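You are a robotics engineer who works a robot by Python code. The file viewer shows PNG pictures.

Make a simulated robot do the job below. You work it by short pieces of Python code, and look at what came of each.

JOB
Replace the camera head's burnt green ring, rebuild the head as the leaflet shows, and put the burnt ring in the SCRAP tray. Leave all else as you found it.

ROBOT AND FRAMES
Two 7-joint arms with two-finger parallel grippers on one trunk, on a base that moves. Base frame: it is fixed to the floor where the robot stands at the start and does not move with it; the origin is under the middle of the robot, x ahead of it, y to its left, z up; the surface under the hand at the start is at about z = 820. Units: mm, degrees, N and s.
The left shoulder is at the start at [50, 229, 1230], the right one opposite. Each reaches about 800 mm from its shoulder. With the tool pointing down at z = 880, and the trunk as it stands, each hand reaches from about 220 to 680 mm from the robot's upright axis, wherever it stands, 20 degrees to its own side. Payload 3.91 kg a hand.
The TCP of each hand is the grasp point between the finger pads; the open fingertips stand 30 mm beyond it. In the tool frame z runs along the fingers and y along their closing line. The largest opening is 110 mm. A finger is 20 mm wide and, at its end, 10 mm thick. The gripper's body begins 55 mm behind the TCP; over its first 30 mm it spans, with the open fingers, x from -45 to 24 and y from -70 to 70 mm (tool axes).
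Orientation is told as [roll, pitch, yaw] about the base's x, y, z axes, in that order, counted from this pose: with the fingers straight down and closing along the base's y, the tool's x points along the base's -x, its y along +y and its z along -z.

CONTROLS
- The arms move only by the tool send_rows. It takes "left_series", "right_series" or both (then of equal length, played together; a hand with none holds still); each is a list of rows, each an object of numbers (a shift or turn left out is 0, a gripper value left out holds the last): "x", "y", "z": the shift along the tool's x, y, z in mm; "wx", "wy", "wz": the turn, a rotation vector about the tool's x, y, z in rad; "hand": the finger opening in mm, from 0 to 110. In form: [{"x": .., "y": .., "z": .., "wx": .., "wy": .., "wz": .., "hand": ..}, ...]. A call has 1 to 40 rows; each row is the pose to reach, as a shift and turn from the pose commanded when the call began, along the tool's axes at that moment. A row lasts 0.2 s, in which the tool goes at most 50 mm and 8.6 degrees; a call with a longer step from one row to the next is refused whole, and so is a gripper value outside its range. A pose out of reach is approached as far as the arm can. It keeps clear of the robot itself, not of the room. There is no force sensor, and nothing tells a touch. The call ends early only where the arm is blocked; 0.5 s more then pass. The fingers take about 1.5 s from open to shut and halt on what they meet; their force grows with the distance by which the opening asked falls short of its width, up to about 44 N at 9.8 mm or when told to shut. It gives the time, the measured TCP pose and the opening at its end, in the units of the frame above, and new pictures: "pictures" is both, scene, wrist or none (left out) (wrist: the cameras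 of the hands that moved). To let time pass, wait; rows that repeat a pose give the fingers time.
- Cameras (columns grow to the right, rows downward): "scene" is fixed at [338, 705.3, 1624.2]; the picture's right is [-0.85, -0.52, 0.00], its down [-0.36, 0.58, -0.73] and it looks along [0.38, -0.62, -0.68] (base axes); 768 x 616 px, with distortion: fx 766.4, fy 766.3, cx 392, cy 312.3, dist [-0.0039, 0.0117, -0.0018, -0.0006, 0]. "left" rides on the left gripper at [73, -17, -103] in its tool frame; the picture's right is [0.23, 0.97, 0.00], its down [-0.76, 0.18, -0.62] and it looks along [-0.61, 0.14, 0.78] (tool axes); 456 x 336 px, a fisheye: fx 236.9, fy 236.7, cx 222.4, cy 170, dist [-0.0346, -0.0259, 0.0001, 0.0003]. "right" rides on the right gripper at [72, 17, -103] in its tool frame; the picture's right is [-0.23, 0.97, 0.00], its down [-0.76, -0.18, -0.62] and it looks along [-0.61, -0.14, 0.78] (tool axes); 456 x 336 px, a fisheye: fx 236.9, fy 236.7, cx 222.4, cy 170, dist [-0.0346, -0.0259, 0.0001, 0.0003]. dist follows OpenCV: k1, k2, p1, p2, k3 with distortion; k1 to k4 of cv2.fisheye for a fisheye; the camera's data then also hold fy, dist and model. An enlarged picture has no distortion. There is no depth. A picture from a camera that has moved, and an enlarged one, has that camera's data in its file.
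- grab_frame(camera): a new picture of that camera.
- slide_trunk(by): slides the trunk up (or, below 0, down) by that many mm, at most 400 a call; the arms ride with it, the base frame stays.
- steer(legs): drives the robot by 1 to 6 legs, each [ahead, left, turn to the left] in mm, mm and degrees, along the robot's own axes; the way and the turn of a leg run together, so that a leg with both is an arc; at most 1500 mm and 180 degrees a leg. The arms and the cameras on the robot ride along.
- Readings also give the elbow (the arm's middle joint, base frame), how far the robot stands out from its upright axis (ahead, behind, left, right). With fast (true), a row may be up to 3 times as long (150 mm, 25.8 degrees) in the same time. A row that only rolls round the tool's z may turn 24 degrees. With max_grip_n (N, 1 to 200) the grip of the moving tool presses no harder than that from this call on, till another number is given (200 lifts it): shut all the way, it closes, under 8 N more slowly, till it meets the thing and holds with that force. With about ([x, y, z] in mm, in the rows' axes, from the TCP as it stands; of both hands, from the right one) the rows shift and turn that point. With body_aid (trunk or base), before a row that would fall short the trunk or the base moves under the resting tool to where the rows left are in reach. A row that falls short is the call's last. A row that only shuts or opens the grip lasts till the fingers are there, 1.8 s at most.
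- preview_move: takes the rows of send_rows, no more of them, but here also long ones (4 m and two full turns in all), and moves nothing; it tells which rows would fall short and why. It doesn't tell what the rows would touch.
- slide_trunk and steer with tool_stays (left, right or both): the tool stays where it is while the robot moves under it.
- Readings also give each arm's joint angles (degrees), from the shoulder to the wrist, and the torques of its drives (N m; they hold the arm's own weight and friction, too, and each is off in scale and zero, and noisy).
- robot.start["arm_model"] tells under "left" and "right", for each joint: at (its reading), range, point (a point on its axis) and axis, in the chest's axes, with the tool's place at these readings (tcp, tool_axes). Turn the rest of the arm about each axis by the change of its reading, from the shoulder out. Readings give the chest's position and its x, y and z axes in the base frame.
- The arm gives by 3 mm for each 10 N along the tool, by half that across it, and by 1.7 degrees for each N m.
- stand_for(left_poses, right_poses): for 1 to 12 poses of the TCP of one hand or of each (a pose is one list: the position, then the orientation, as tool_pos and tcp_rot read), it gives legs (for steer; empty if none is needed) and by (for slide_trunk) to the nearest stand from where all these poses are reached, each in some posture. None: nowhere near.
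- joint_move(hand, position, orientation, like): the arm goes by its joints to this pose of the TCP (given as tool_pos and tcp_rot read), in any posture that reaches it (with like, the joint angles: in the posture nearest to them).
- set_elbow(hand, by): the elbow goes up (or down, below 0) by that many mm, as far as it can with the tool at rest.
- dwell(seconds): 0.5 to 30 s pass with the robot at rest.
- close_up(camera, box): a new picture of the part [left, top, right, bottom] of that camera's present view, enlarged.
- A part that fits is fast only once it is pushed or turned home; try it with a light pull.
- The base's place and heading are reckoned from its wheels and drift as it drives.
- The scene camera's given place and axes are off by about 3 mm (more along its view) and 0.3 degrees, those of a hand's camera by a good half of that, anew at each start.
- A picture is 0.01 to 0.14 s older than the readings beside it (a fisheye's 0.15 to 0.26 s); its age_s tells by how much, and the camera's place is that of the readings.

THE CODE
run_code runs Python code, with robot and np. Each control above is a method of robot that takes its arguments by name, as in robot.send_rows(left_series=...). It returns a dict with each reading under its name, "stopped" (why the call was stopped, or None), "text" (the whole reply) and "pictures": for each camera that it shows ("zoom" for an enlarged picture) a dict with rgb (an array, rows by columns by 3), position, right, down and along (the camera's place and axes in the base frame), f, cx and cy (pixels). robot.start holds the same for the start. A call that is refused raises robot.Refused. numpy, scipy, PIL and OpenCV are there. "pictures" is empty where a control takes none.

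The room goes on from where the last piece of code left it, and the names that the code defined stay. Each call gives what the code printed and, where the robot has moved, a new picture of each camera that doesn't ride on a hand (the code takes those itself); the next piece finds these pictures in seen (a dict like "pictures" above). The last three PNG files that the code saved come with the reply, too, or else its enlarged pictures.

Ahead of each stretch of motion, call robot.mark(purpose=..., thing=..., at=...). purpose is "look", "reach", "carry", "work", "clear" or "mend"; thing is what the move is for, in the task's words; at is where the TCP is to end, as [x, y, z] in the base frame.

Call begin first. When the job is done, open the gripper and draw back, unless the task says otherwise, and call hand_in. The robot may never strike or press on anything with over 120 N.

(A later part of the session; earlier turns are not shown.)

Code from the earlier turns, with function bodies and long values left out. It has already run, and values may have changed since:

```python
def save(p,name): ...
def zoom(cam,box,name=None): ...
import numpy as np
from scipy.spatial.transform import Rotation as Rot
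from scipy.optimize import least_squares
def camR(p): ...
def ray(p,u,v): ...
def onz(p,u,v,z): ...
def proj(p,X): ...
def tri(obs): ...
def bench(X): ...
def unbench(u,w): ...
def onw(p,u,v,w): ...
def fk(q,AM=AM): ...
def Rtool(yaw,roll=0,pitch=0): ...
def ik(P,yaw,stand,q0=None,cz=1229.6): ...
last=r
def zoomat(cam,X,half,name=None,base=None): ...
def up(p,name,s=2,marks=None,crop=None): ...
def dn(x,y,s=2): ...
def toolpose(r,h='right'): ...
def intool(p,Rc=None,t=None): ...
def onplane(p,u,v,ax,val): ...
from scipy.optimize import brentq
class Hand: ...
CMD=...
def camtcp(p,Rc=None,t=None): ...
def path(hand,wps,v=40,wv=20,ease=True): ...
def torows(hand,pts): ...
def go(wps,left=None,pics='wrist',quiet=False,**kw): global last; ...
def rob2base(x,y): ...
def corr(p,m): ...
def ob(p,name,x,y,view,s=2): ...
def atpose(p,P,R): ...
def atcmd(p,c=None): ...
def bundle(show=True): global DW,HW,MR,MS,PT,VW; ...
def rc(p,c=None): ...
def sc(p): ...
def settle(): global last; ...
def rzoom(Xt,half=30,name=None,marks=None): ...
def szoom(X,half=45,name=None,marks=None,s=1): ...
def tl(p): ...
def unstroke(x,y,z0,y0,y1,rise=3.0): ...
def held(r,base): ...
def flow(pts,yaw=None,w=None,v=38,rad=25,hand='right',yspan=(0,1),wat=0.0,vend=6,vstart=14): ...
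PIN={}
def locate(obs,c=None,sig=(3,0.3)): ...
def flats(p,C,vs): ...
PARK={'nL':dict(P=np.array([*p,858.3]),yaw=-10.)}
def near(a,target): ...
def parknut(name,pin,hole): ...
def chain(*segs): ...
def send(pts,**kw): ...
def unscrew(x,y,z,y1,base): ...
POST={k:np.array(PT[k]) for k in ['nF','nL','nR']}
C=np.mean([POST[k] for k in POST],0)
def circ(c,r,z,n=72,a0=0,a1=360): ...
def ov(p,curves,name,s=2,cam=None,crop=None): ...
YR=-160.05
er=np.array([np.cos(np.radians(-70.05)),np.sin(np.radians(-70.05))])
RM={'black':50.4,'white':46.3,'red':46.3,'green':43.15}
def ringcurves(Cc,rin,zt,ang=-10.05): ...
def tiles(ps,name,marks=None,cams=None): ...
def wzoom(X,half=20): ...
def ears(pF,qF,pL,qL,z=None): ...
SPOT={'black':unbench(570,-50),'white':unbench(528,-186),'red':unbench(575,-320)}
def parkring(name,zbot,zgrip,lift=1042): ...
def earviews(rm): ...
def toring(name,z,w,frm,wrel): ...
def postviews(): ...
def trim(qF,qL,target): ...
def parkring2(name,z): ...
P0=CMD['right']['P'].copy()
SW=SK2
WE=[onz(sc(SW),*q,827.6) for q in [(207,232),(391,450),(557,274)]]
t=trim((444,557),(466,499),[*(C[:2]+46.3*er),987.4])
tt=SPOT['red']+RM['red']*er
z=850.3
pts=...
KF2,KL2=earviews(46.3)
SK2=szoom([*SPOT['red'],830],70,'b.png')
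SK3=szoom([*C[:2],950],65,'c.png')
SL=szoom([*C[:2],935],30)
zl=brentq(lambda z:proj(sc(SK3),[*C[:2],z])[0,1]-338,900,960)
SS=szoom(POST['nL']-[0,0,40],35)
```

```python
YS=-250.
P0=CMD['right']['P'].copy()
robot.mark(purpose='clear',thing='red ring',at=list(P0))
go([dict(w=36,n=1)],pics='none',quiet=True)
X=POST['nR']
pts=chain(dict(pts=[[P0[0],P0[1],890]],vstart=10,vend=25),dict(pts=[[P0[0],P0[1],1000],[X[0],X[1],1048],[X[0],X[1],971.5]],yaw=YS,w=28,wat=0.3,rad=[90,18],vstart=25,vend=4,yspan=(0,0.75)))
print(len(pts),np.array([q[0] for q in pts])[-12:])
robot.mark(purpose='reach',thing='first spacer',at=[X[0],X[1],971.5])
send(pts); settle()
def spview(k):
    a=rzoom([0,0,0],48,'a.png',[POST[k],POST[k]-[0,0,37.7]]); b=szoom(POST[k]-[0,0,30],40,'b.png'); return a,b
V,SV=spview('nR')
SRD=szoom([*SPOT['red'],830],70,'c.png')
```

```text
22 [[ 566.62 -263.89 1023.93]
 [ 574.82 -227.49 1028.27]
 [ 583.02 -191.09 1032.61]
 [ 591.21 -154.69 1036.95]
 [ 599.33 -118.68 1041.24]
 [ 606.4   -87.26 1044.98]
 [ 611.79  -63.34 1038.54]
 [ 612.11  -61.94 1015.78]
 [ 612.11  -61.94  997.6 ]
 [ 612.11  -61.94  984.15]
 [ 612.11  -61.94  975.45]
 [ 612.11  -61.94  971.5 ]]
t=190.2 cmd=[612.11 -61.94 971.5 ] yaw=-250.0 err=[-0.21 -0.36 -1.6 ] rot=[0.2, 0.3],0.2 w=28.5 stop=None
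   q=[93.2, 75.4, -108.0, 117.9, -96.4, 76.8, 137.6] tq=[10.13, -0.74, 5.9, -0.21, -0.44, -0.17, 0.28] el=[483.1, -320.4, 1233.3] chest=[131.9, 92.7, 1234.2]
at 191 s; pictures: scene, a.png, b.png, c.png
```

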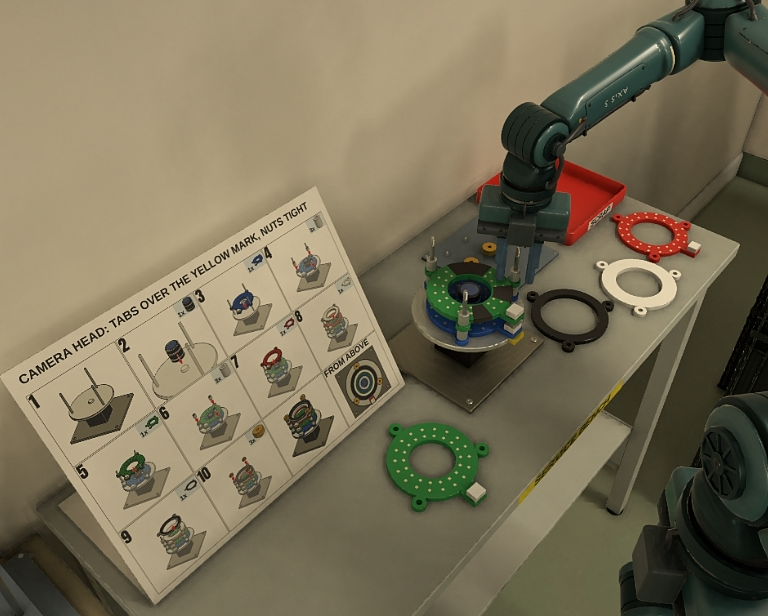

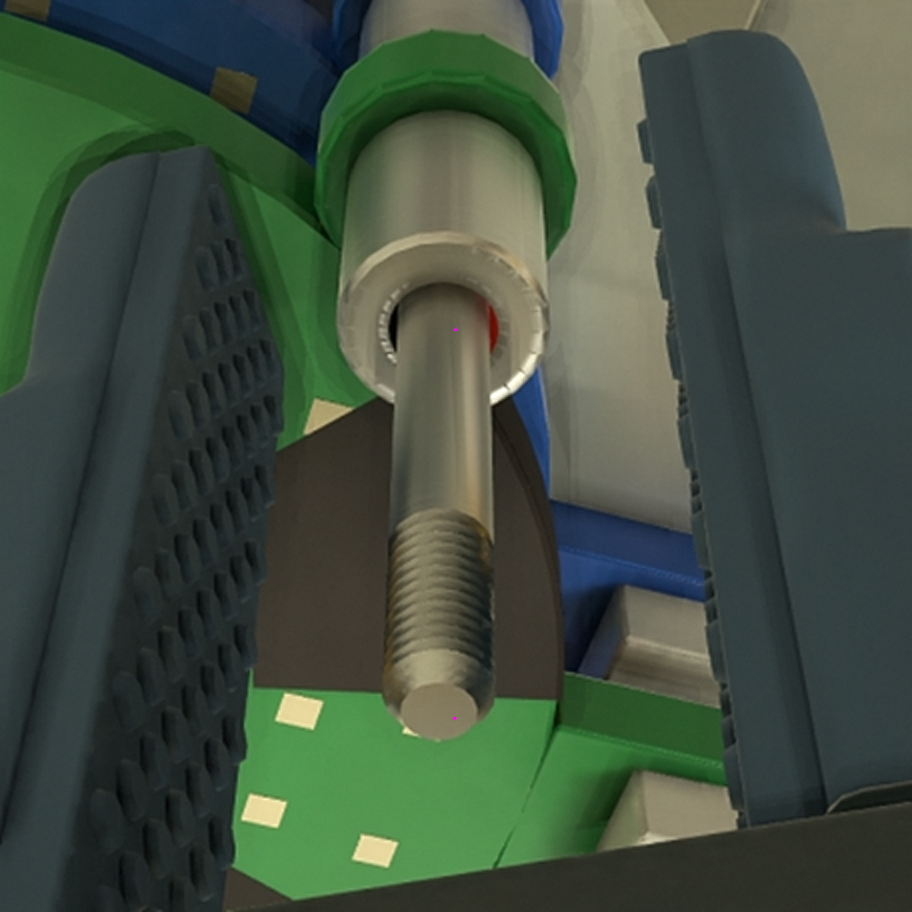

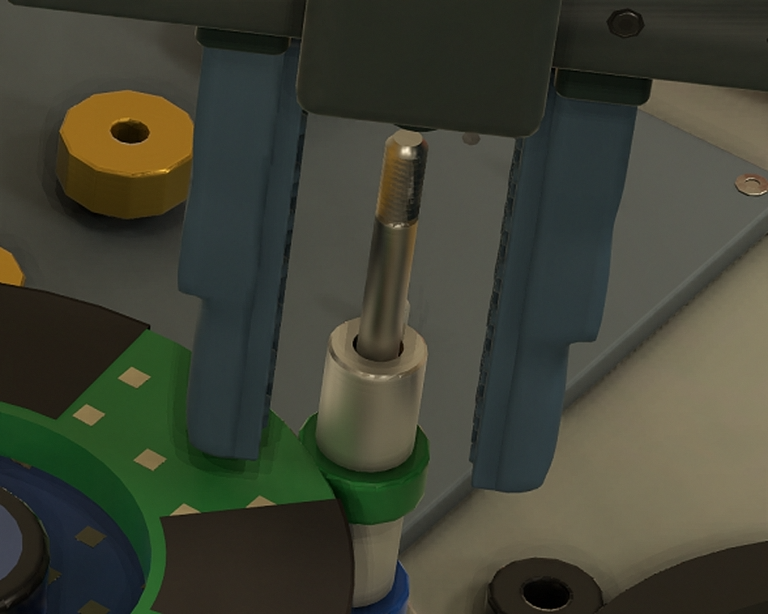

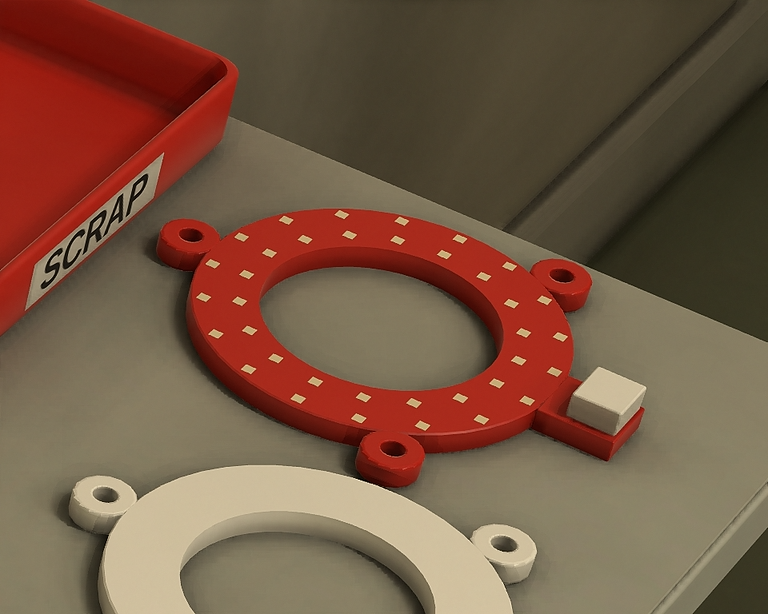

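```python
def locate2(obs,sobs,c=None,sig=(2,0.2),useread=True):
    """obs: hand camera (pic,X world,(x,y) upscaled); sobs: scene (pic,X tool,(x,y))"""
    c=c or CMD['right']; R0_=Rtool(c['yaw'])
    D=[(tl(p)['position'],ray(tl(p),*dn(*q)),np.array(X,float)) for p,X,q in obs]
    Sx=[(sc(p)['position'],ray(sc(p),*q),np.array(X,float)) for p,X,q in sobs]
    rd=np.array(last['right_tool_pos'])-c['P']
    def f(x):
        R=Rot.from_rotvec(np.radians(x[3:])).as_matrix()@R0_; P=c['P']+x[:3]
        r=[np.cross(R@d,X-P-R@o)/0.15 for o,d,X in D]+[np.cross(d,P+R@X-o)/0.3 for o,d,X in Sx]
        return np.r_[np.concatenate(r),x[:3]/sig[0],x[3:]/sig[1],(x[:3]-rd)/0.9*useread]
    s=least_squares(f,np.zeros(6)); print('offset',s.x[:3],'read',rd,'rot',s.x[3:],'res/sig',np.linalg.norm(s.fun[:-9].reshape(-1,3),axis=1))
    return c['P']+s.x[:3],Rot.from_rotvec(np.radians(s.x[3:])).as_matrix()@R0_
def fingers(p,qa,qb):
    w=last['right_width']; return [(p,[-HW,-(w/2+DW),30],qa),(p,[-HW,w/2+DW,30],qb)]
def takespacer(k,name,pin,P):
    t=CMD['right']['P']+(np.array([*POST[k][:2],971.5])-P); print(t)
    robot.mark(purpose='reach',thing=name,at=list(t))
    go([dict(P=t,w=22,n=1),dict(w=0,n=1)],pics='none')
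    p=PIN[pin]; zz=823.3+33.9
    robot.mark(purpose='carry',thing=name,at=[*p,zz])
    pts=chain(dict(pts=[[t[0],t[1],1030]],vstart=5,v=18,vend=18),dict(pts=[[t[0],t[1],1050],[*p,1046],[*p,zz]],rad=[14,45],vstart=18,vend=2.5))
    send(pts); settle(); print(last['right_tool_pos'],last['right_width'],last['right_joint torques'])
    PARK[name]=dict(P=np.array([*p,zz]),yaw=YS)
P,R=locate2([(V,POST['nR'],(438,711))],fingers(SV,(258,459),(474,490)))
takespacer('nR','first spacer',(0,2),P)
V=rzoom([0,0,18],40,'a.png',[[*PIN[(0,2)],831]]); SV=szoom([*PIN[(0,2)],835],40,'b.png',[[*PIN[(0,2)],823]])
```

```text
offset [-0.99  0.75 -0.51] read [-0.21 -0.46 -1.3 ] rot [-0.03  0.05 -0.02] res/sig [0.47 1.1  2.03]
[613.1  -62.69 972.01]
t=191.4 cmd=[613.1  -62.69 972.01] yaw=-250.0 err=[ 0.   -0.71 -0.41] rot=[0.0, 0.3],0.1 w=11.9 stop=None
   q=[93.2, 75.7, -107.9, 117.7, -96.4, 76.8, 137.1] tq=[10.23, -0.64, 5.85, -0.1, -0.4, -0.13, 0.3] el=[483.0, -322.5, 1232.5] chest=[131.9, 92.8, 1234.2]
t=196.2 cmd=[ 655.3  -265.48  857.2 ] yaw=-250.0 err=[-1.6   0.68  9.1 ] rot=[0.1, 0.1],0.0 w=11.9 stop=None
   q=[84.1, 88.0, -118.1, 91.0, -90.9, 56.2, 97.9] tq=[3.42, -1.83, 1.41, -1.25, -0.49, -1.44, 0.19] el=[427.5, -365.9, 1222.6] chest=[130.5, 94.7, 1234.3]
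[653.9, -264.6, 866.0] 11.8 [4.03, -1.27, 1.38, -0.92, -0.57, -1.41, 0.21]
at 197 s; pictures: scene, a.png, b.png
```

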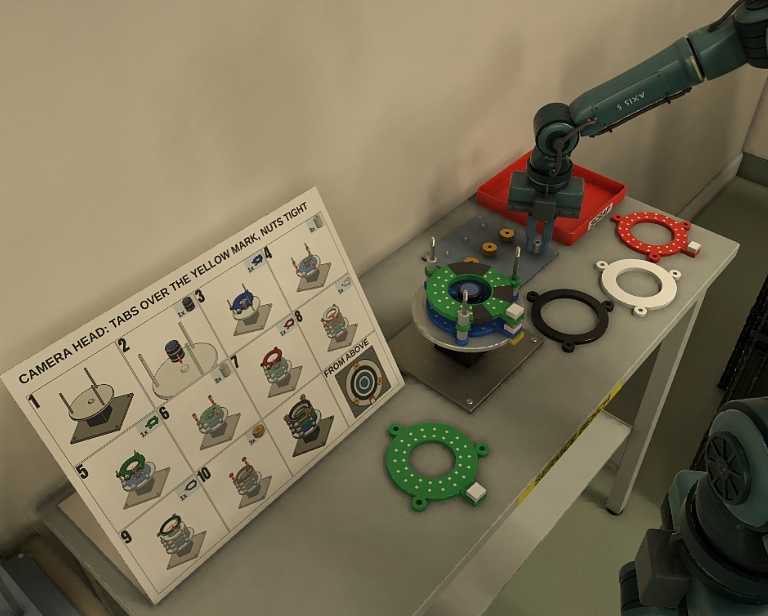

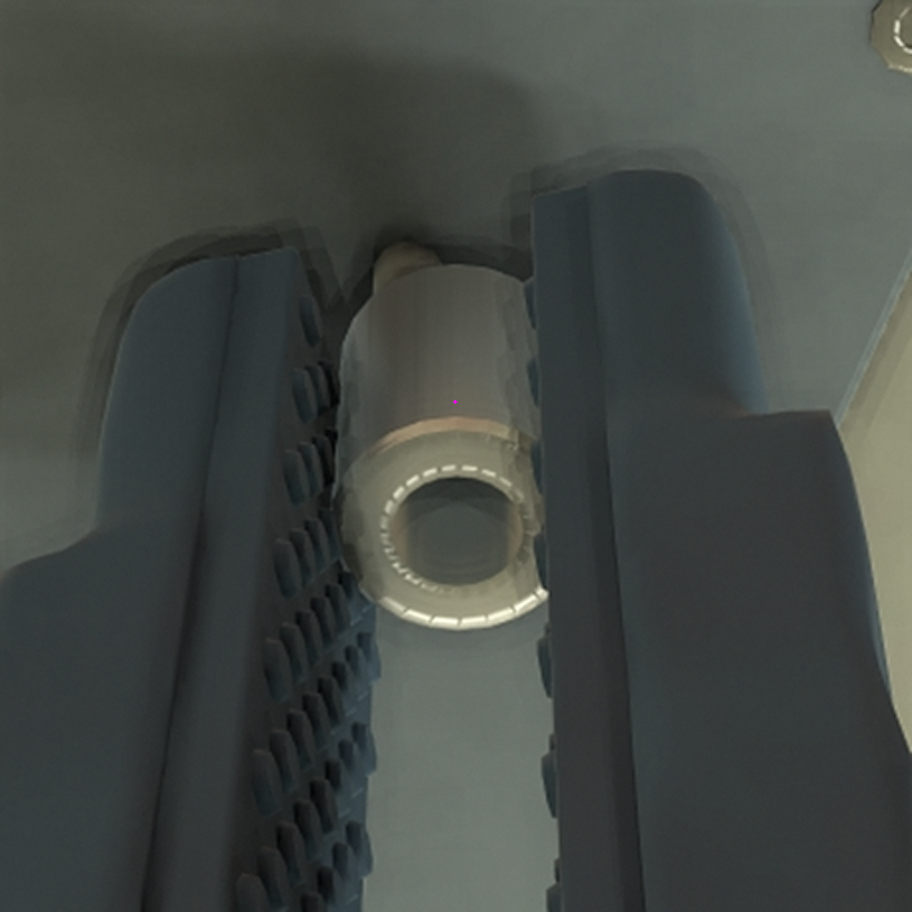

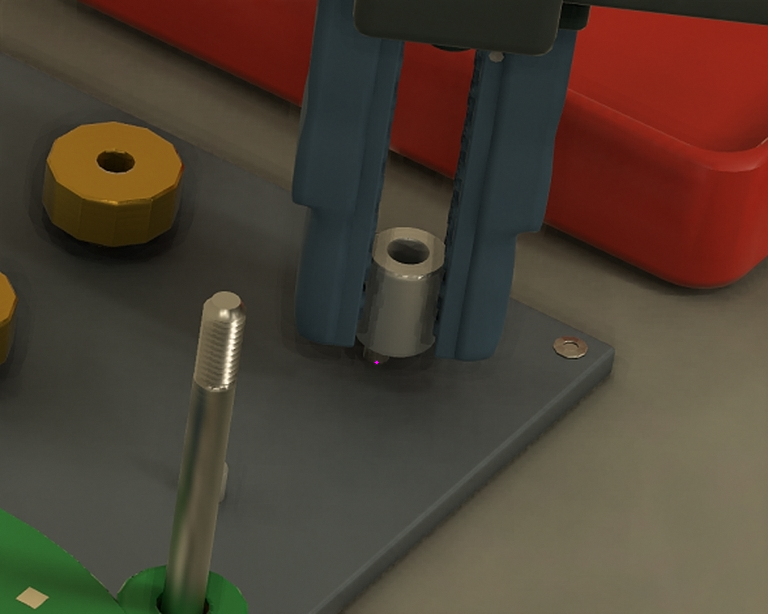

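```python
p=PIN[(0,2)]; Ry=Rtool(YS)
t=np.array([*p,871.0])+Ry@np.array([0,-1.0,0])
robot.mark(purpose='mend',thing='first spacer',at=list(t))
go([dict(P=[*p,868],n=1),dict(P=t,n=1)],pics='none'); settle()
V=rzoom([0,0,25],34,'a.png',[[*PIN[(0,2)],823]]); SV=szoom([*PIN[(0,2)],835],35,'b.png',[[*PIN[(0,2)],823]])
Vw=zoom('right',[60,20,330,220]); up(Vw,'c.png',marks=proj(rc(Vw),[[*PIN[k],831] for k in PIN]))
```

```text
t=197.4 cmd=[ 656.24 -265.14  871.  ] yaw=-250.0 err=[-0.74 -0.76  0.8 ] rot=[0.1, 0.1],0.1 w=11.8 stop=None
   q=[84.5, 88.9, -117.0, 91.7, -91.3, 57.6, 97.7] tq=[8.35, 1.29, 5.57, -0.69, -0.4, -0.11, 0.29] el=[423.7, -365.3, 1223.4] chest=[132.3, 93.4, 1234.2]
at 198 s; pictures: scene, a.png, b.png, c.png
```

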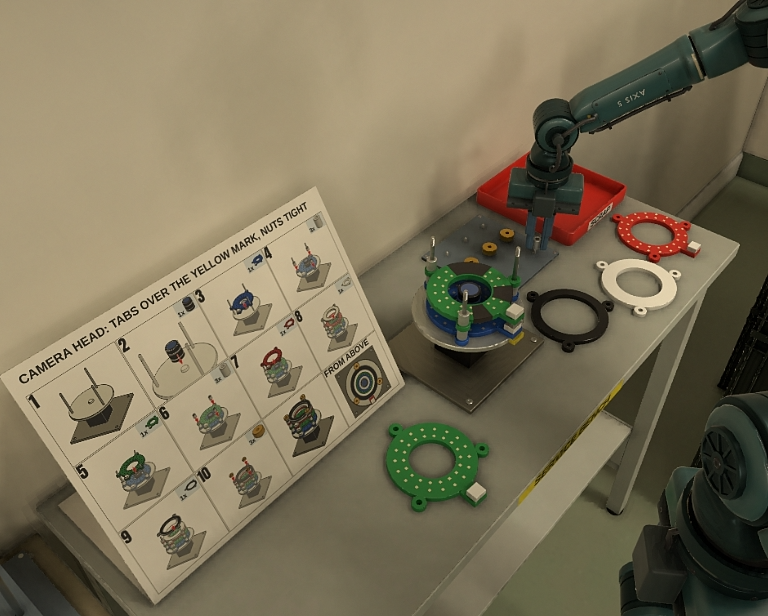

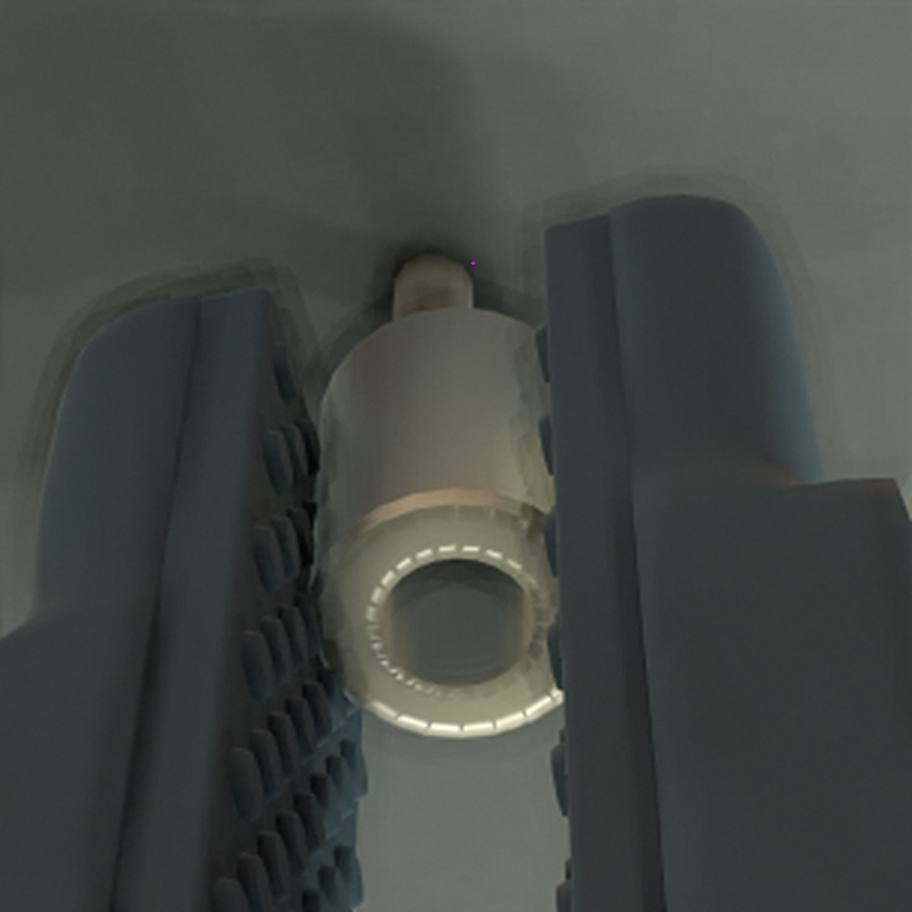

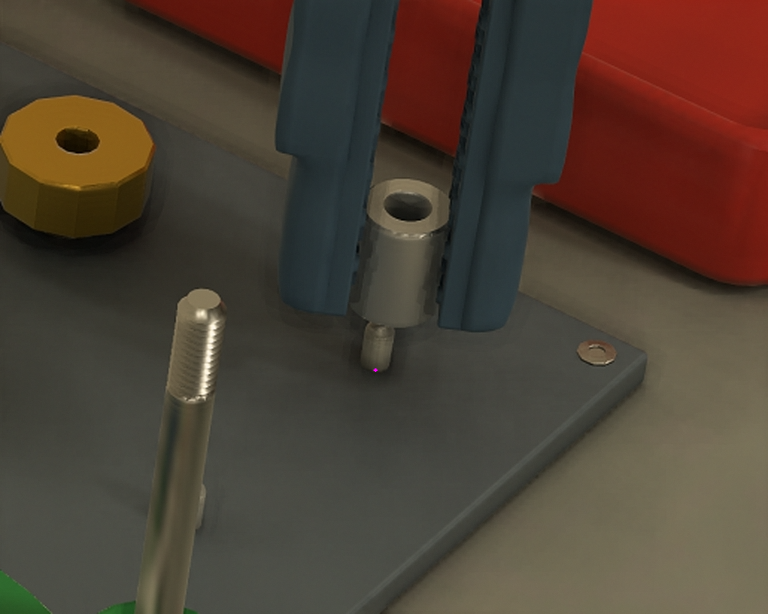

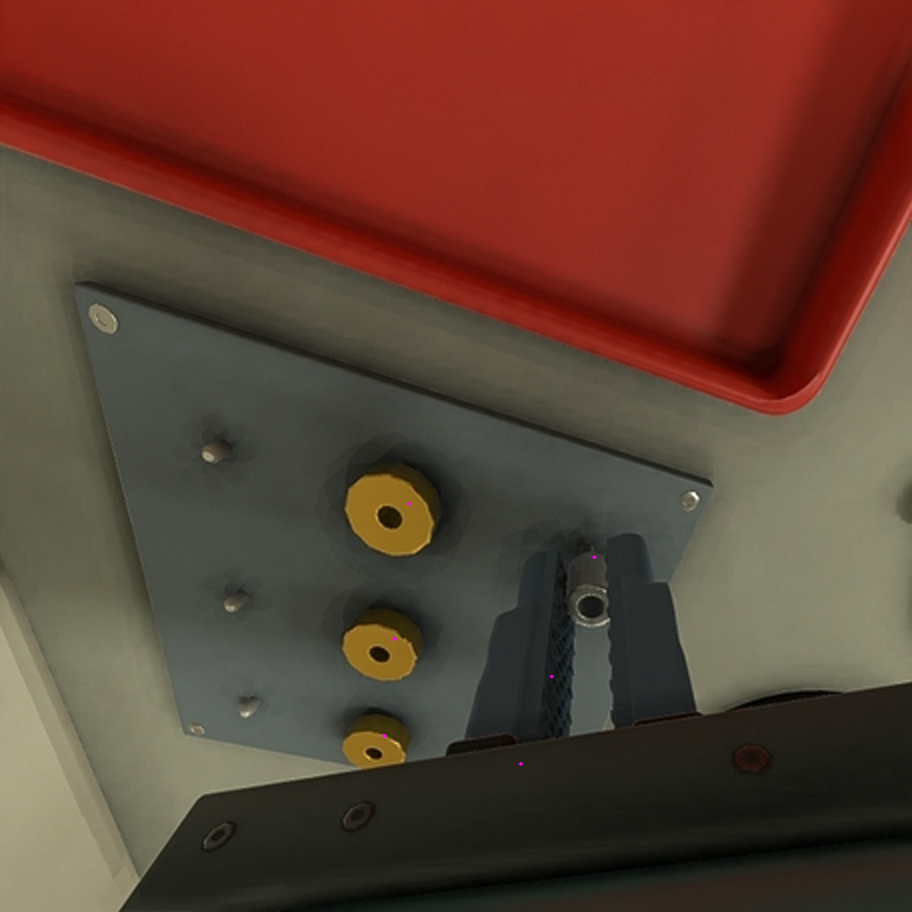

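```python
sp=onplane(tl(V),*dn(456,622),2,16.0); print('spacer top in hand',sp)
for z in [47,48,49]: print(z,onplane(tl(V),*dn(433,288),2,z))
# scene: spacer top and pin
for nm,q,z in [('spacer top',(407,206),871.8-16),('pin base',(376,362),824),('pin tip',(378,325),832)]: print(nm,Ry.T@(onz(sc(SV),*q,z)-CMD['right']['P']))
print([bench(onz(rc(Vw),*dn(*q),832)) for q in [(208,455),(229,605),(245,712)]],[bench(onz(rc(Vw),*dn(*q),838)) for q in [(390,517),(379,654),(373,753)]])
```

```text
spacer top in hand [-2.33 -0.45 16.  ]
47 [-0.5  -1.34 47.  ]
48 [-0.98 -1.46 48.  ]
49 [-1.47 -1.58 49.  ]
spacer top [-1.91  1.7  15.2 ]
pin base [ 0.6   0.97 47.  ]
pin tip [-0.6   0.34 39.  ]
[array([ 800.47, -136.98]), array([800.04, -87.59]), array([799.23, -37.64])] [array([ 751.46, -137.12]), array([751.24, -87.07]), array([750.29, -36.13])]
at 198 s; pictures: none, as the robot has not moved
```

```python
c=CMD['right']; w=11.8
def fitf(x,show=False):
    d=x[:3]; s=x[3:6]; pin=np.array([x[6],x[7],x[8]]); P=c['P']+d
    r=[]
    def hr(X,q): p=tl(V); return np.cross(ray(p,*dn(*q)),X-p['position'])
    def sr(X,q): p=sc(SV); return np.cross(ray(p,*q),X-p['position'])
    r+=[hr(s,(456,622))/0.1, hr(Ry.T@(pin-P),(433,288))/0.2, sr(P+Ry@s,(407,206))/0.2, sr(pin,(376,362))/0.3, sr(pin+[0,0,8],(378,325))/0.4]
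    r+=[sr(P+Ry@np.array([-HW,-(w/2+DW),30]),(347,315))/0.3, sr(P+Ry@np.array([-HW,(w/2+DW),30]),(439,328))/0.3, (d-[-0.7,-0.7,0.8])/1.0,[(pin[2]-824)/0.7]]
    if show: print([round(np.linalg.norm(a),1) for a in r])
    return np.concatenate(r)
s=least_squares(fitf,np.r_[0,0,0,0,0,16,*PIN[(0,2)],824]); fitf(s.x,True); X=s.x
print('hand',X[:3],'spacer',X[3:6],'pin',X[6:],bench(X[6:]),'pin in tool',Ry.T@(X[6:]-c['P']-X[:3]))
sw=c['P']+X[:3]+Ry@X[3:6]
ov(SV,[circ(sw,7,sw[2],24),circ(sw,7,sw[2]-18,14,30,200),circ(X[6:],2.2,X[8],10)],'a.png',cam=sc(SV),s=2,crop=(400,250,1150,850))
def tcirc(c_,r,z,n=24,a0=0,a1=360): return circ(c_,r,z,n,a0,a1)
ov(V,[circ(X[3:6],7,X[5],30),circ(X[3:6],7,X[5]+18,16,-80,100)],'b.png',cam=tl(V))
```

```text
[np.float64(0.1), np.float64(0.1), np.float64(0.1), np.float64(1.2), np.float64(1.5), np.float64(0.8), np.float64(1.6), np.float64(1.9), np.float64(0.4)]
hand [-1.96 -0.44 -0.61] spacer [-1.51 -0.27 14.7 ] pin [ 655.43 -265.13  824.31] [ 693.26 -138.83] pin in tool [-0.03 -1.24 46.08]
at 198 s; pictures: a.png, b.png
```

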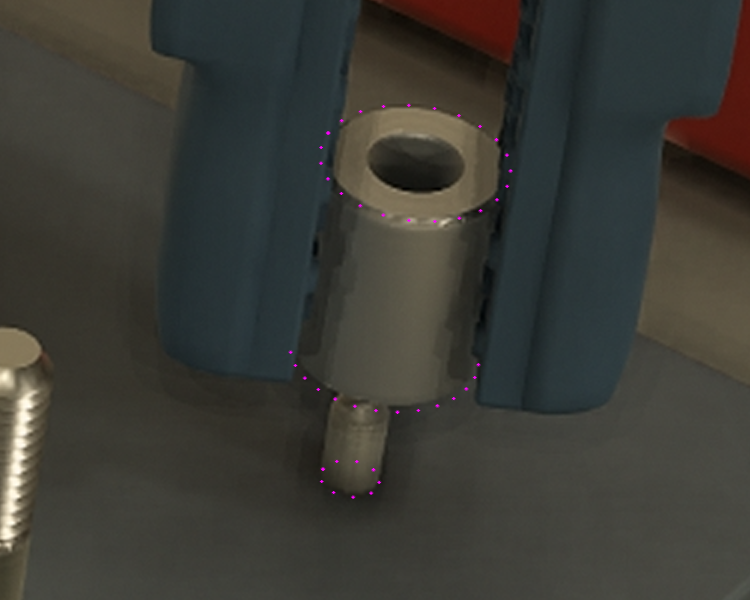

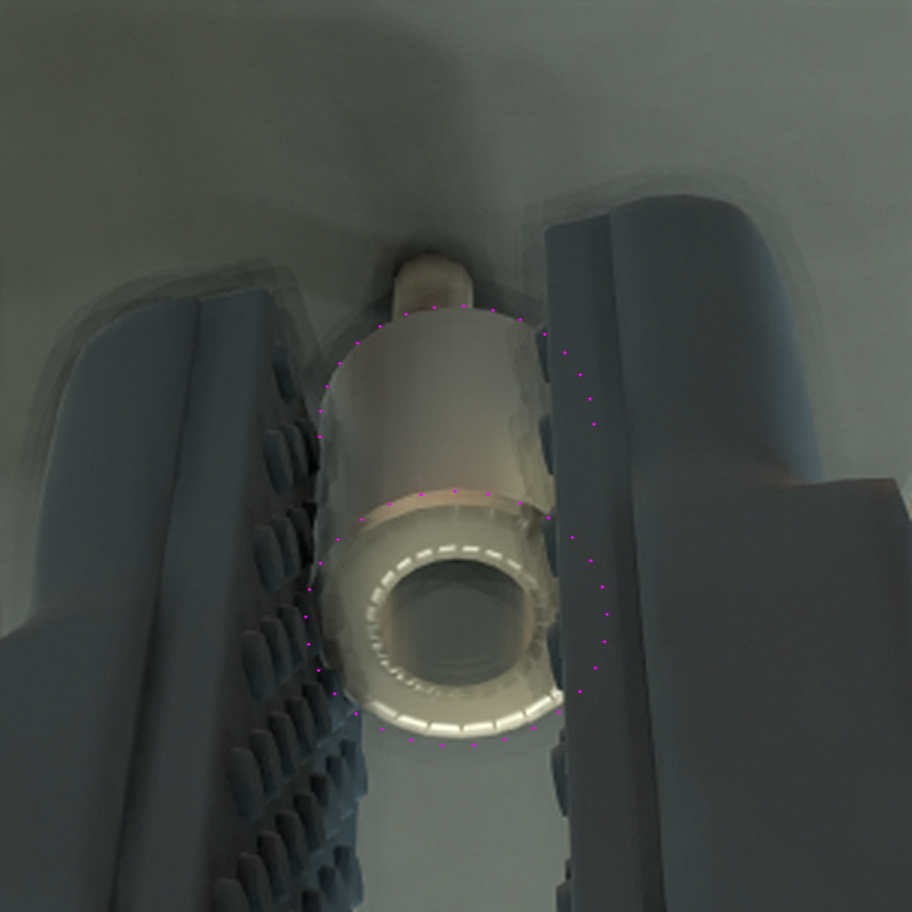

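```python
t=CMD['right']['P']+Ry@np.array([1.45,-1.0,0])
robot.mark(purpose='carry',thing='first spacer',at=[t[0],t[1],856.8])
go([dict(P=[t[0],t[1],869.5],n=1),dict(P=[t[0],t[1],856.8],n=4)],pics='none'); settle()
V=rzoom([0,0,25],34,'a.png'); SV=szoom([*PIN[(0,2)],835],35,'b.png',[[*PIN[(0,2)],824],[*PIN[(0,2)],842]])
```

```text
t=199.1 cmd=[ 657.68 -266.16  856.8 ] yaw=-250.0 err=[ 0.32 -0.84  1.7 ] rot=[0.1, 0.0],0.1 w=11.8 stop=None
   q=[82.8, 86.9, -117.9, 89.5, -90.2, 55.0, 97.1] tq=[7.19, 0.58, 4.84, -0.9, -0.26, -0.3, 0.23] el=[428.6, -358.2, 1219.3] chest=[132.5, 93.2, 1234.5]
at 200 s; pictures: scene, a.png, b.png
```

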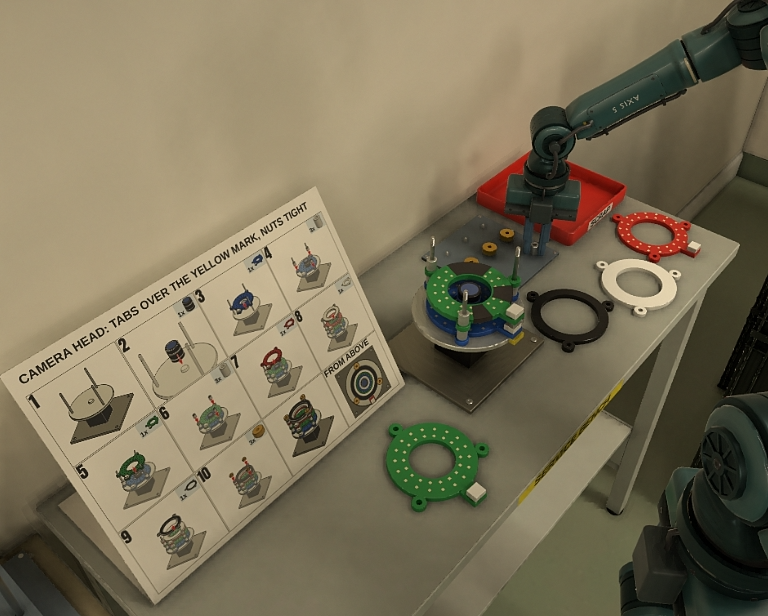

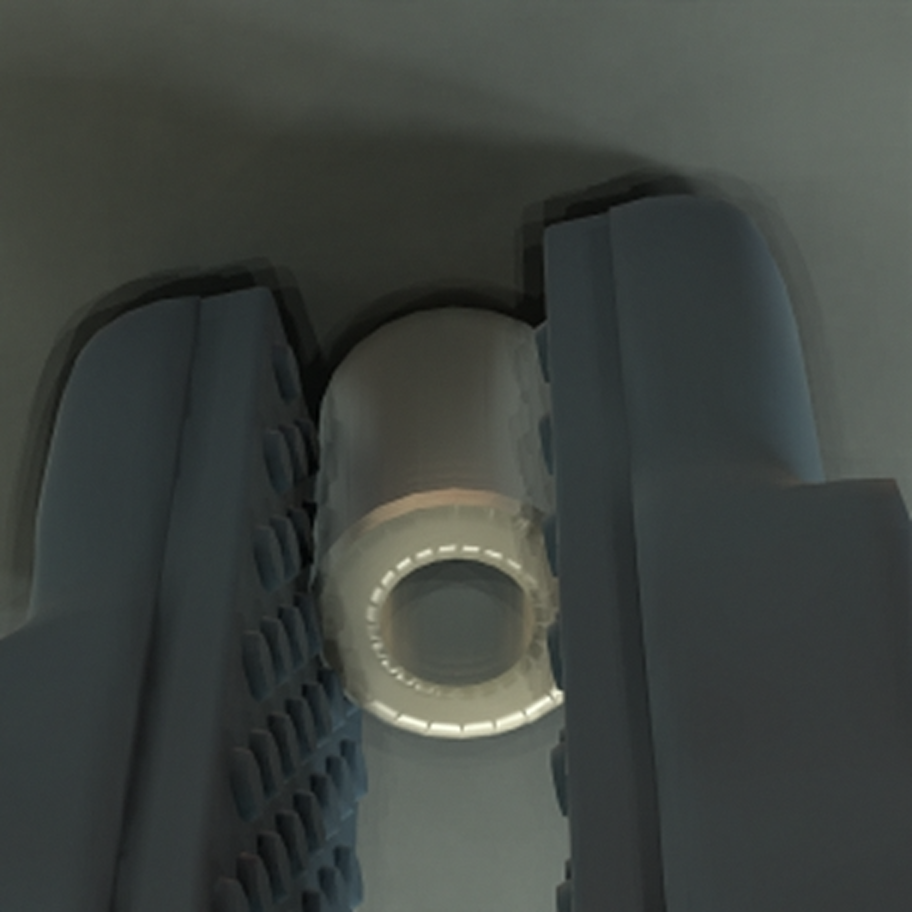

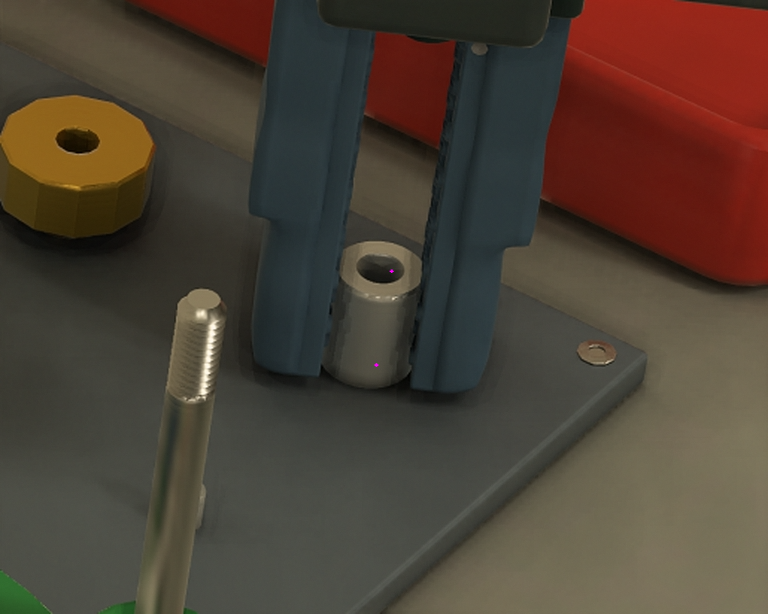

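```python
PARK['first spacer']=dict(P=CMD['right']['P'].copy(),yaw=YS)
def tospacer(k,name,frm):
    P0=CMD['right']['P'].copy(); X=POST[k]
    robot.mark(purpose='clear',thing=frm,at=list(P0))
    go([dict(w=26,n=1)],pics='none',quiet=True)
    pts=chain(dict(pts=[[P0[0],P0[1],1046],[X[0],X[1],1046],[X[0],X[1],971.5]],yaw=YS,rad=[50,18],vstart=10,vend=4))
    robot.mark(purpose='reach',thing=name,at=[X[0],X[1],971.5])
    send(pts); settle()
tospacer('nF','second spacer','first spacer')
V,SV=spview('nF')
SP2=szoom([*PIN[(0,1)],835],45,'c.png',[[*PIN[k],z] for k in PIN for z in(824,832)])
```

```text
t=204.5 cmd=[719.52 -22.95 971.5 ] yaw=-250.0 err=[1.68 0.55 2.4 ] rot=[0.1, 0.0],0.1 w=26.0 stop=None
   q=[92.1, 58.7, -105.4, 90.3, -88.9, 76.5, 125.6] tq=[13.93, -0.78, 6.27, -1.06, -0.51, -0.21, 0.33] el=[540.4, -252.8, 1233.6] chest=[131.7, 92.5, 1232.1]
at 205 s; pictures: scene, a.png, b.png, c.png
```

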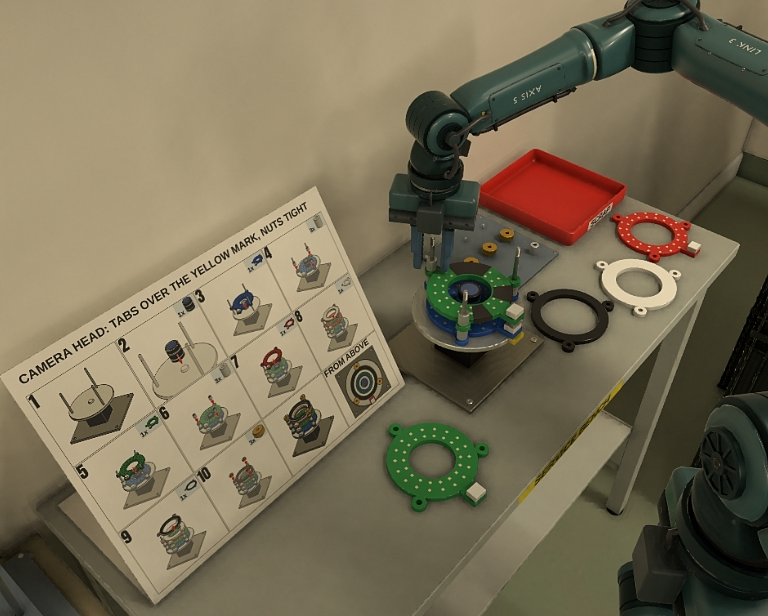

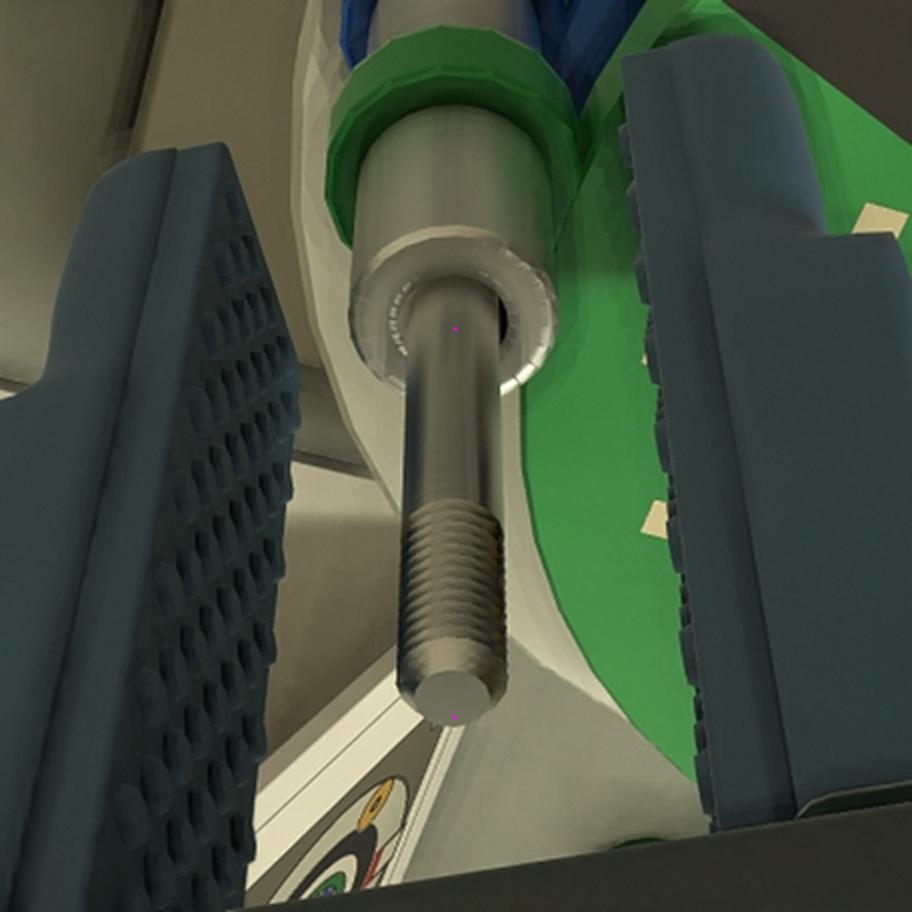

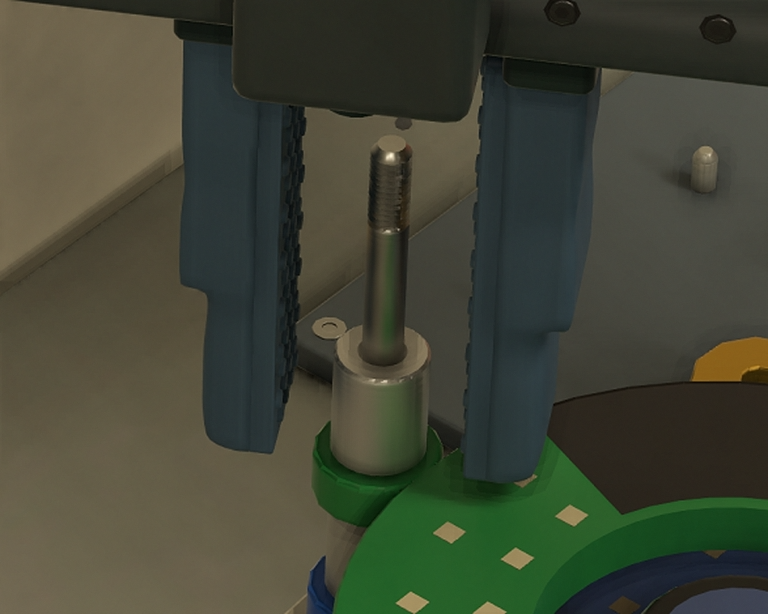

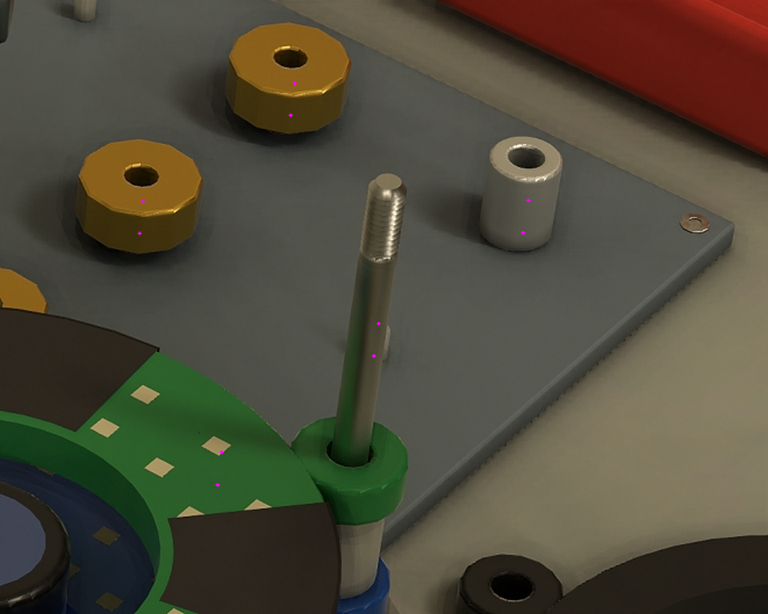

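```python
def takespacer(k,name,pin,P):
    t=CMD['right']['P']+(np.array([*POST[k][:2],971.5])-P); print(t)
    robot.mark(purpose='reach',thing=name,at=list(t))
    go([dict(P=t,w=21,n=1),dict(w=0,n=1)],pics='none')
    p=PIN[pin]
    robot.mark(purpose='carry',thing=name,at=[*p,857.5])
    pts=chain(dict(pts=[[t[0],t[1],1030]],vstart=5,v=18,vend=18),dict(pts=[[t[0],t[1],1050],[*p,1046],[*p,872]],rad=[14,40],vstart=18,vend=4))
    send(pts); settle()
P,R=locate2([(V,POST['nF'],(452,698))],fingers(SV,(272,453),(464,478)),useread=False)
takespacer('nF','second spacer',(0,1),P)
V=rzoom([0,0,25],34,'a.png',[[*PIN[(0,1)],824]]); SV=szoom([*PIN[(0,1)],840],35,'b.png',[[*PIN[(0,1)],824]])
Vw=zoom('right',[60,20,330,220]); up(Vw,'c.png',marks=proj(rc(Vw),[[*PIN[k],832] for k in PIN]))
```

```text
offset [-0.13  0.38  1.01] read [1.78 0.25 2.7 ] rot [ 0.01 -0.03 -0.  ] res/sig [0.12 1.25 1.  ]
[719.64 -23.33 970.49]
t=205.6 cmd=[719.64 -23.33 970.49] yaw=-250.0 err=[ 0.56 -0.67  1.91] rot=[0.1, 0.1],0.1 w=12.3 stop=None
   q=[92.0, 58.8, -105.4, 90.2, -89.0, 76.4, 125.6] tq=[14.05, -0.96, 6.3, -0.81, -0.37, -0.14, 0.3] el=[541.0, -251.6, 1231.6] chest=[131.7, 92.5, 1232.1]
t=209.9 cmd=[ 664.57 -216.45  872.  ] yaw=-250.0 err=[0.43 0.25 0.  ] rot=[0.1, 0.0],0.1 w=12.3 stop=None
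   q=[80.5, 83.7, -111.9, 94.2, -93.8, 58.9, 106.1] tq=[9.22, 1.81, 5.56, -0.48, -0.49, -0.14, 0.32] el=[446.0, -352.1, 1217.7] chest=[133.0, 93.1, 1234.2]
at 210 s; pictures: scene, a.png, b.png, c.png
```

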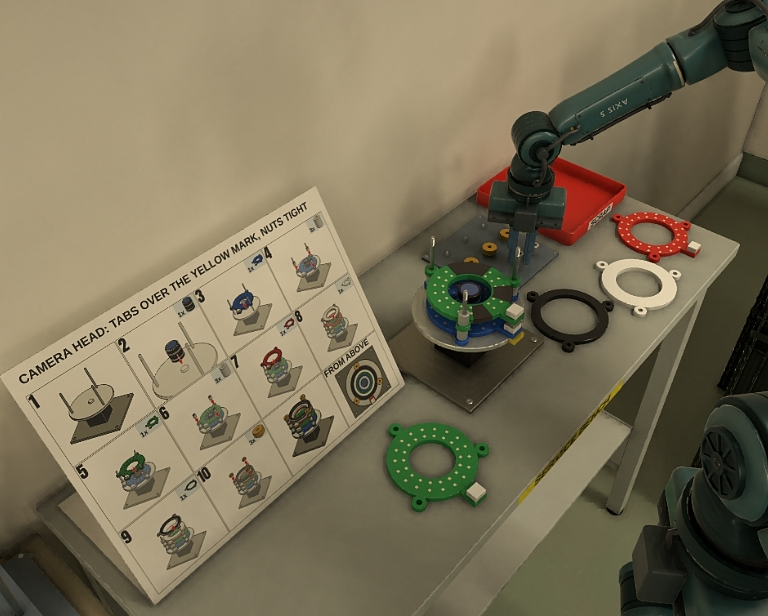

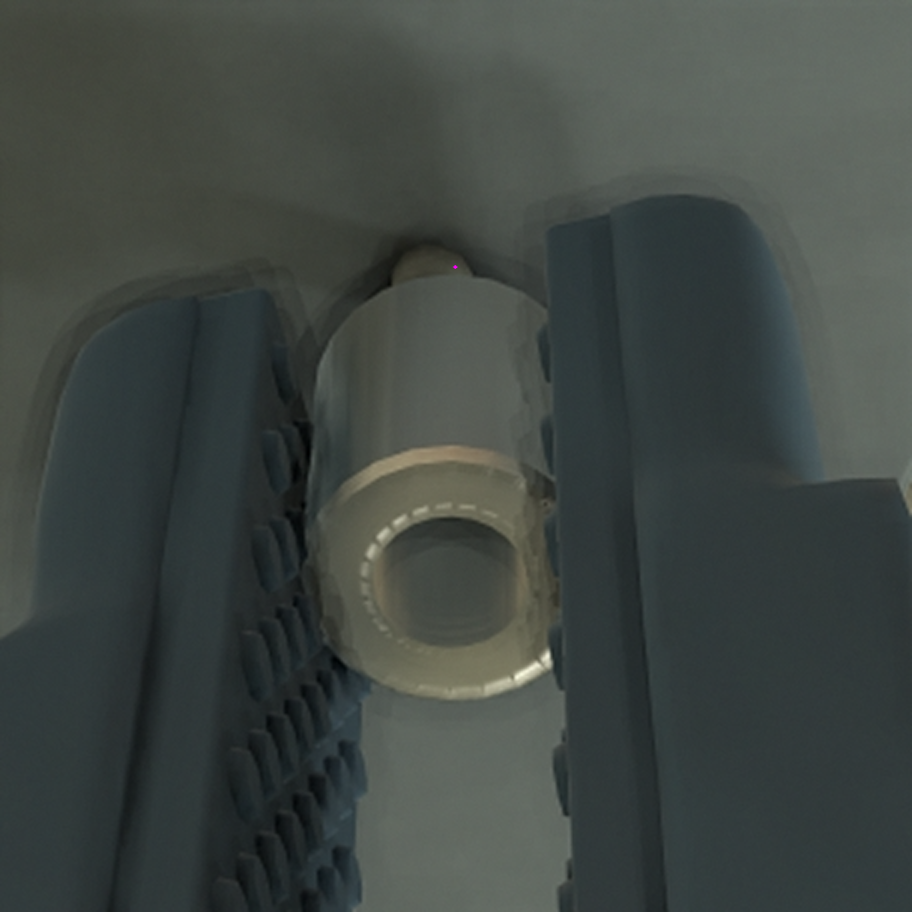

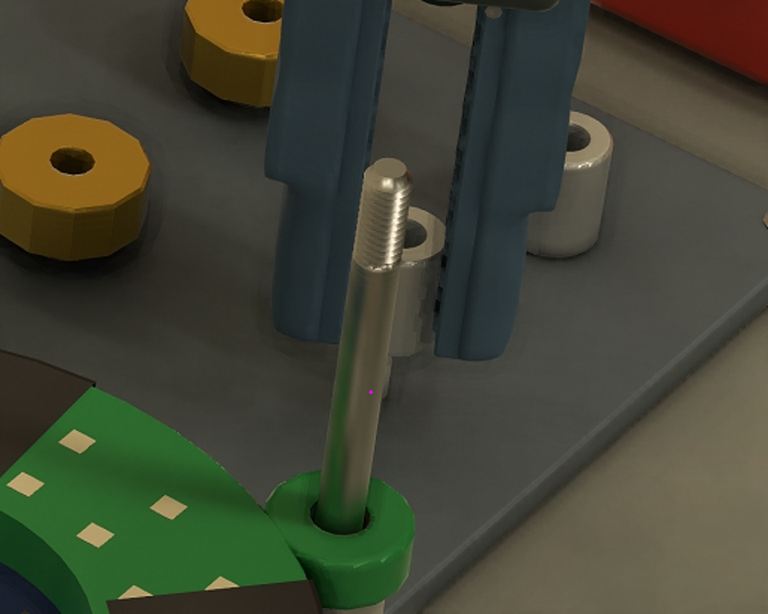

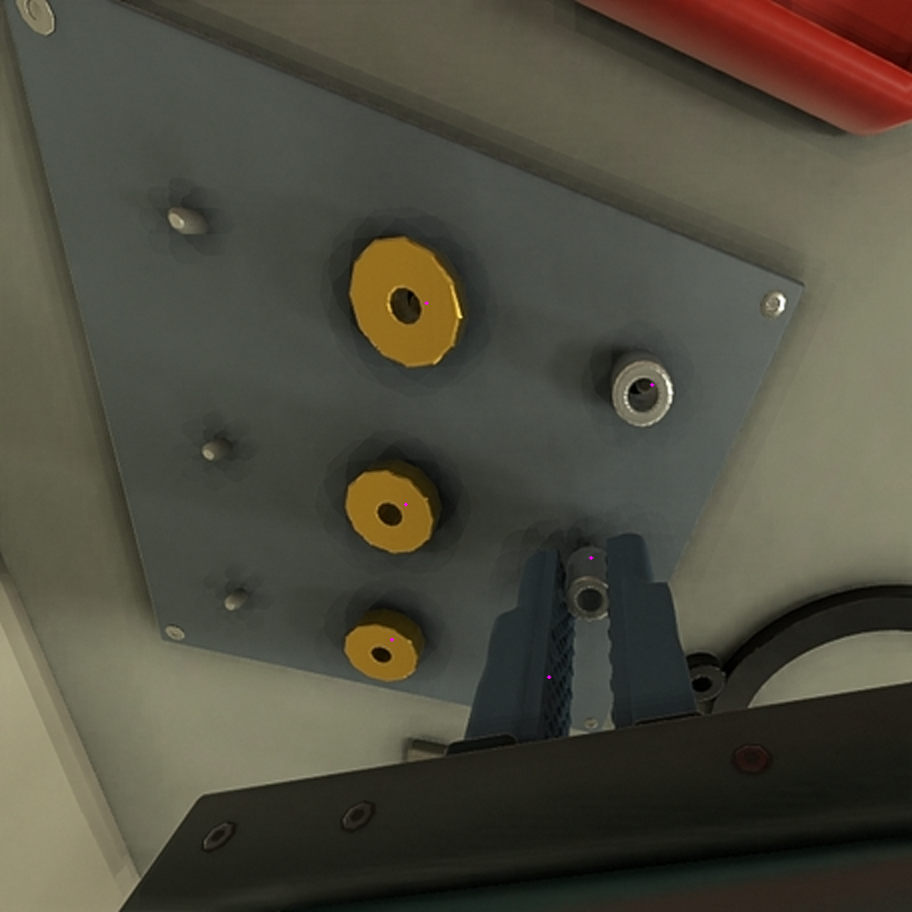

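```python
def setspacer(name,qs,qp,zs=15.7,zp=47.3):
    s=onplane(tl(V),*dn(*qs),2,zs); pn=onplane(tl(V),*dn(*qp),2,zp); d=pn-s; d[2]=0; print(s,pn,d)
    t=CMD['right']['P']+Ry@(0.8*d); z=824.2+zs+18-0.3
    robot.mark(purpose='carry',thing=name,at=[t[0],t[1],z])
    go([dict(P=[t[0],t[1],869],n=1),dict(P=[t[0],t[1],z],n=4)],pics='none'); settle()
    PARK[name]=dict(P=CMD['right']['P'].copy(),yaw=YS)
setspacer('second spacer',(448,583),(431,278))
V=rzoom([0,0,25],34,'a.png'); SV=szoom([*PIN[(0,1)],835],35,'b.png',[[*PIN[(0,1)],824],[*PIN[(0,1)],842]])
```

```text
[ 0.03 -0.29 15.7 ] [-0.04 -1.34 47.3 ] [-0.07 -1.05  0.  ]
t=211.7 cmd=[ 665.34 -216.11  857.6 ] yaw=-250.0 err=[-0.34  0.31  1.3 ] rot=[0.1, 0.1],0.1 w=12.3 stop=None
   q=[78.8, 82.2, -112.4, 92.4, -93.4, 56.7, 105.9] tq=[7.59, 1.17, 4.53, -0.66, -0.43, -0.32, 0.32] el=[456.2, -346.7, 1215.3] chest=[131.1, 93.9, 1233.9]
at 212 s; pictures: scene, a.png, b.png
```

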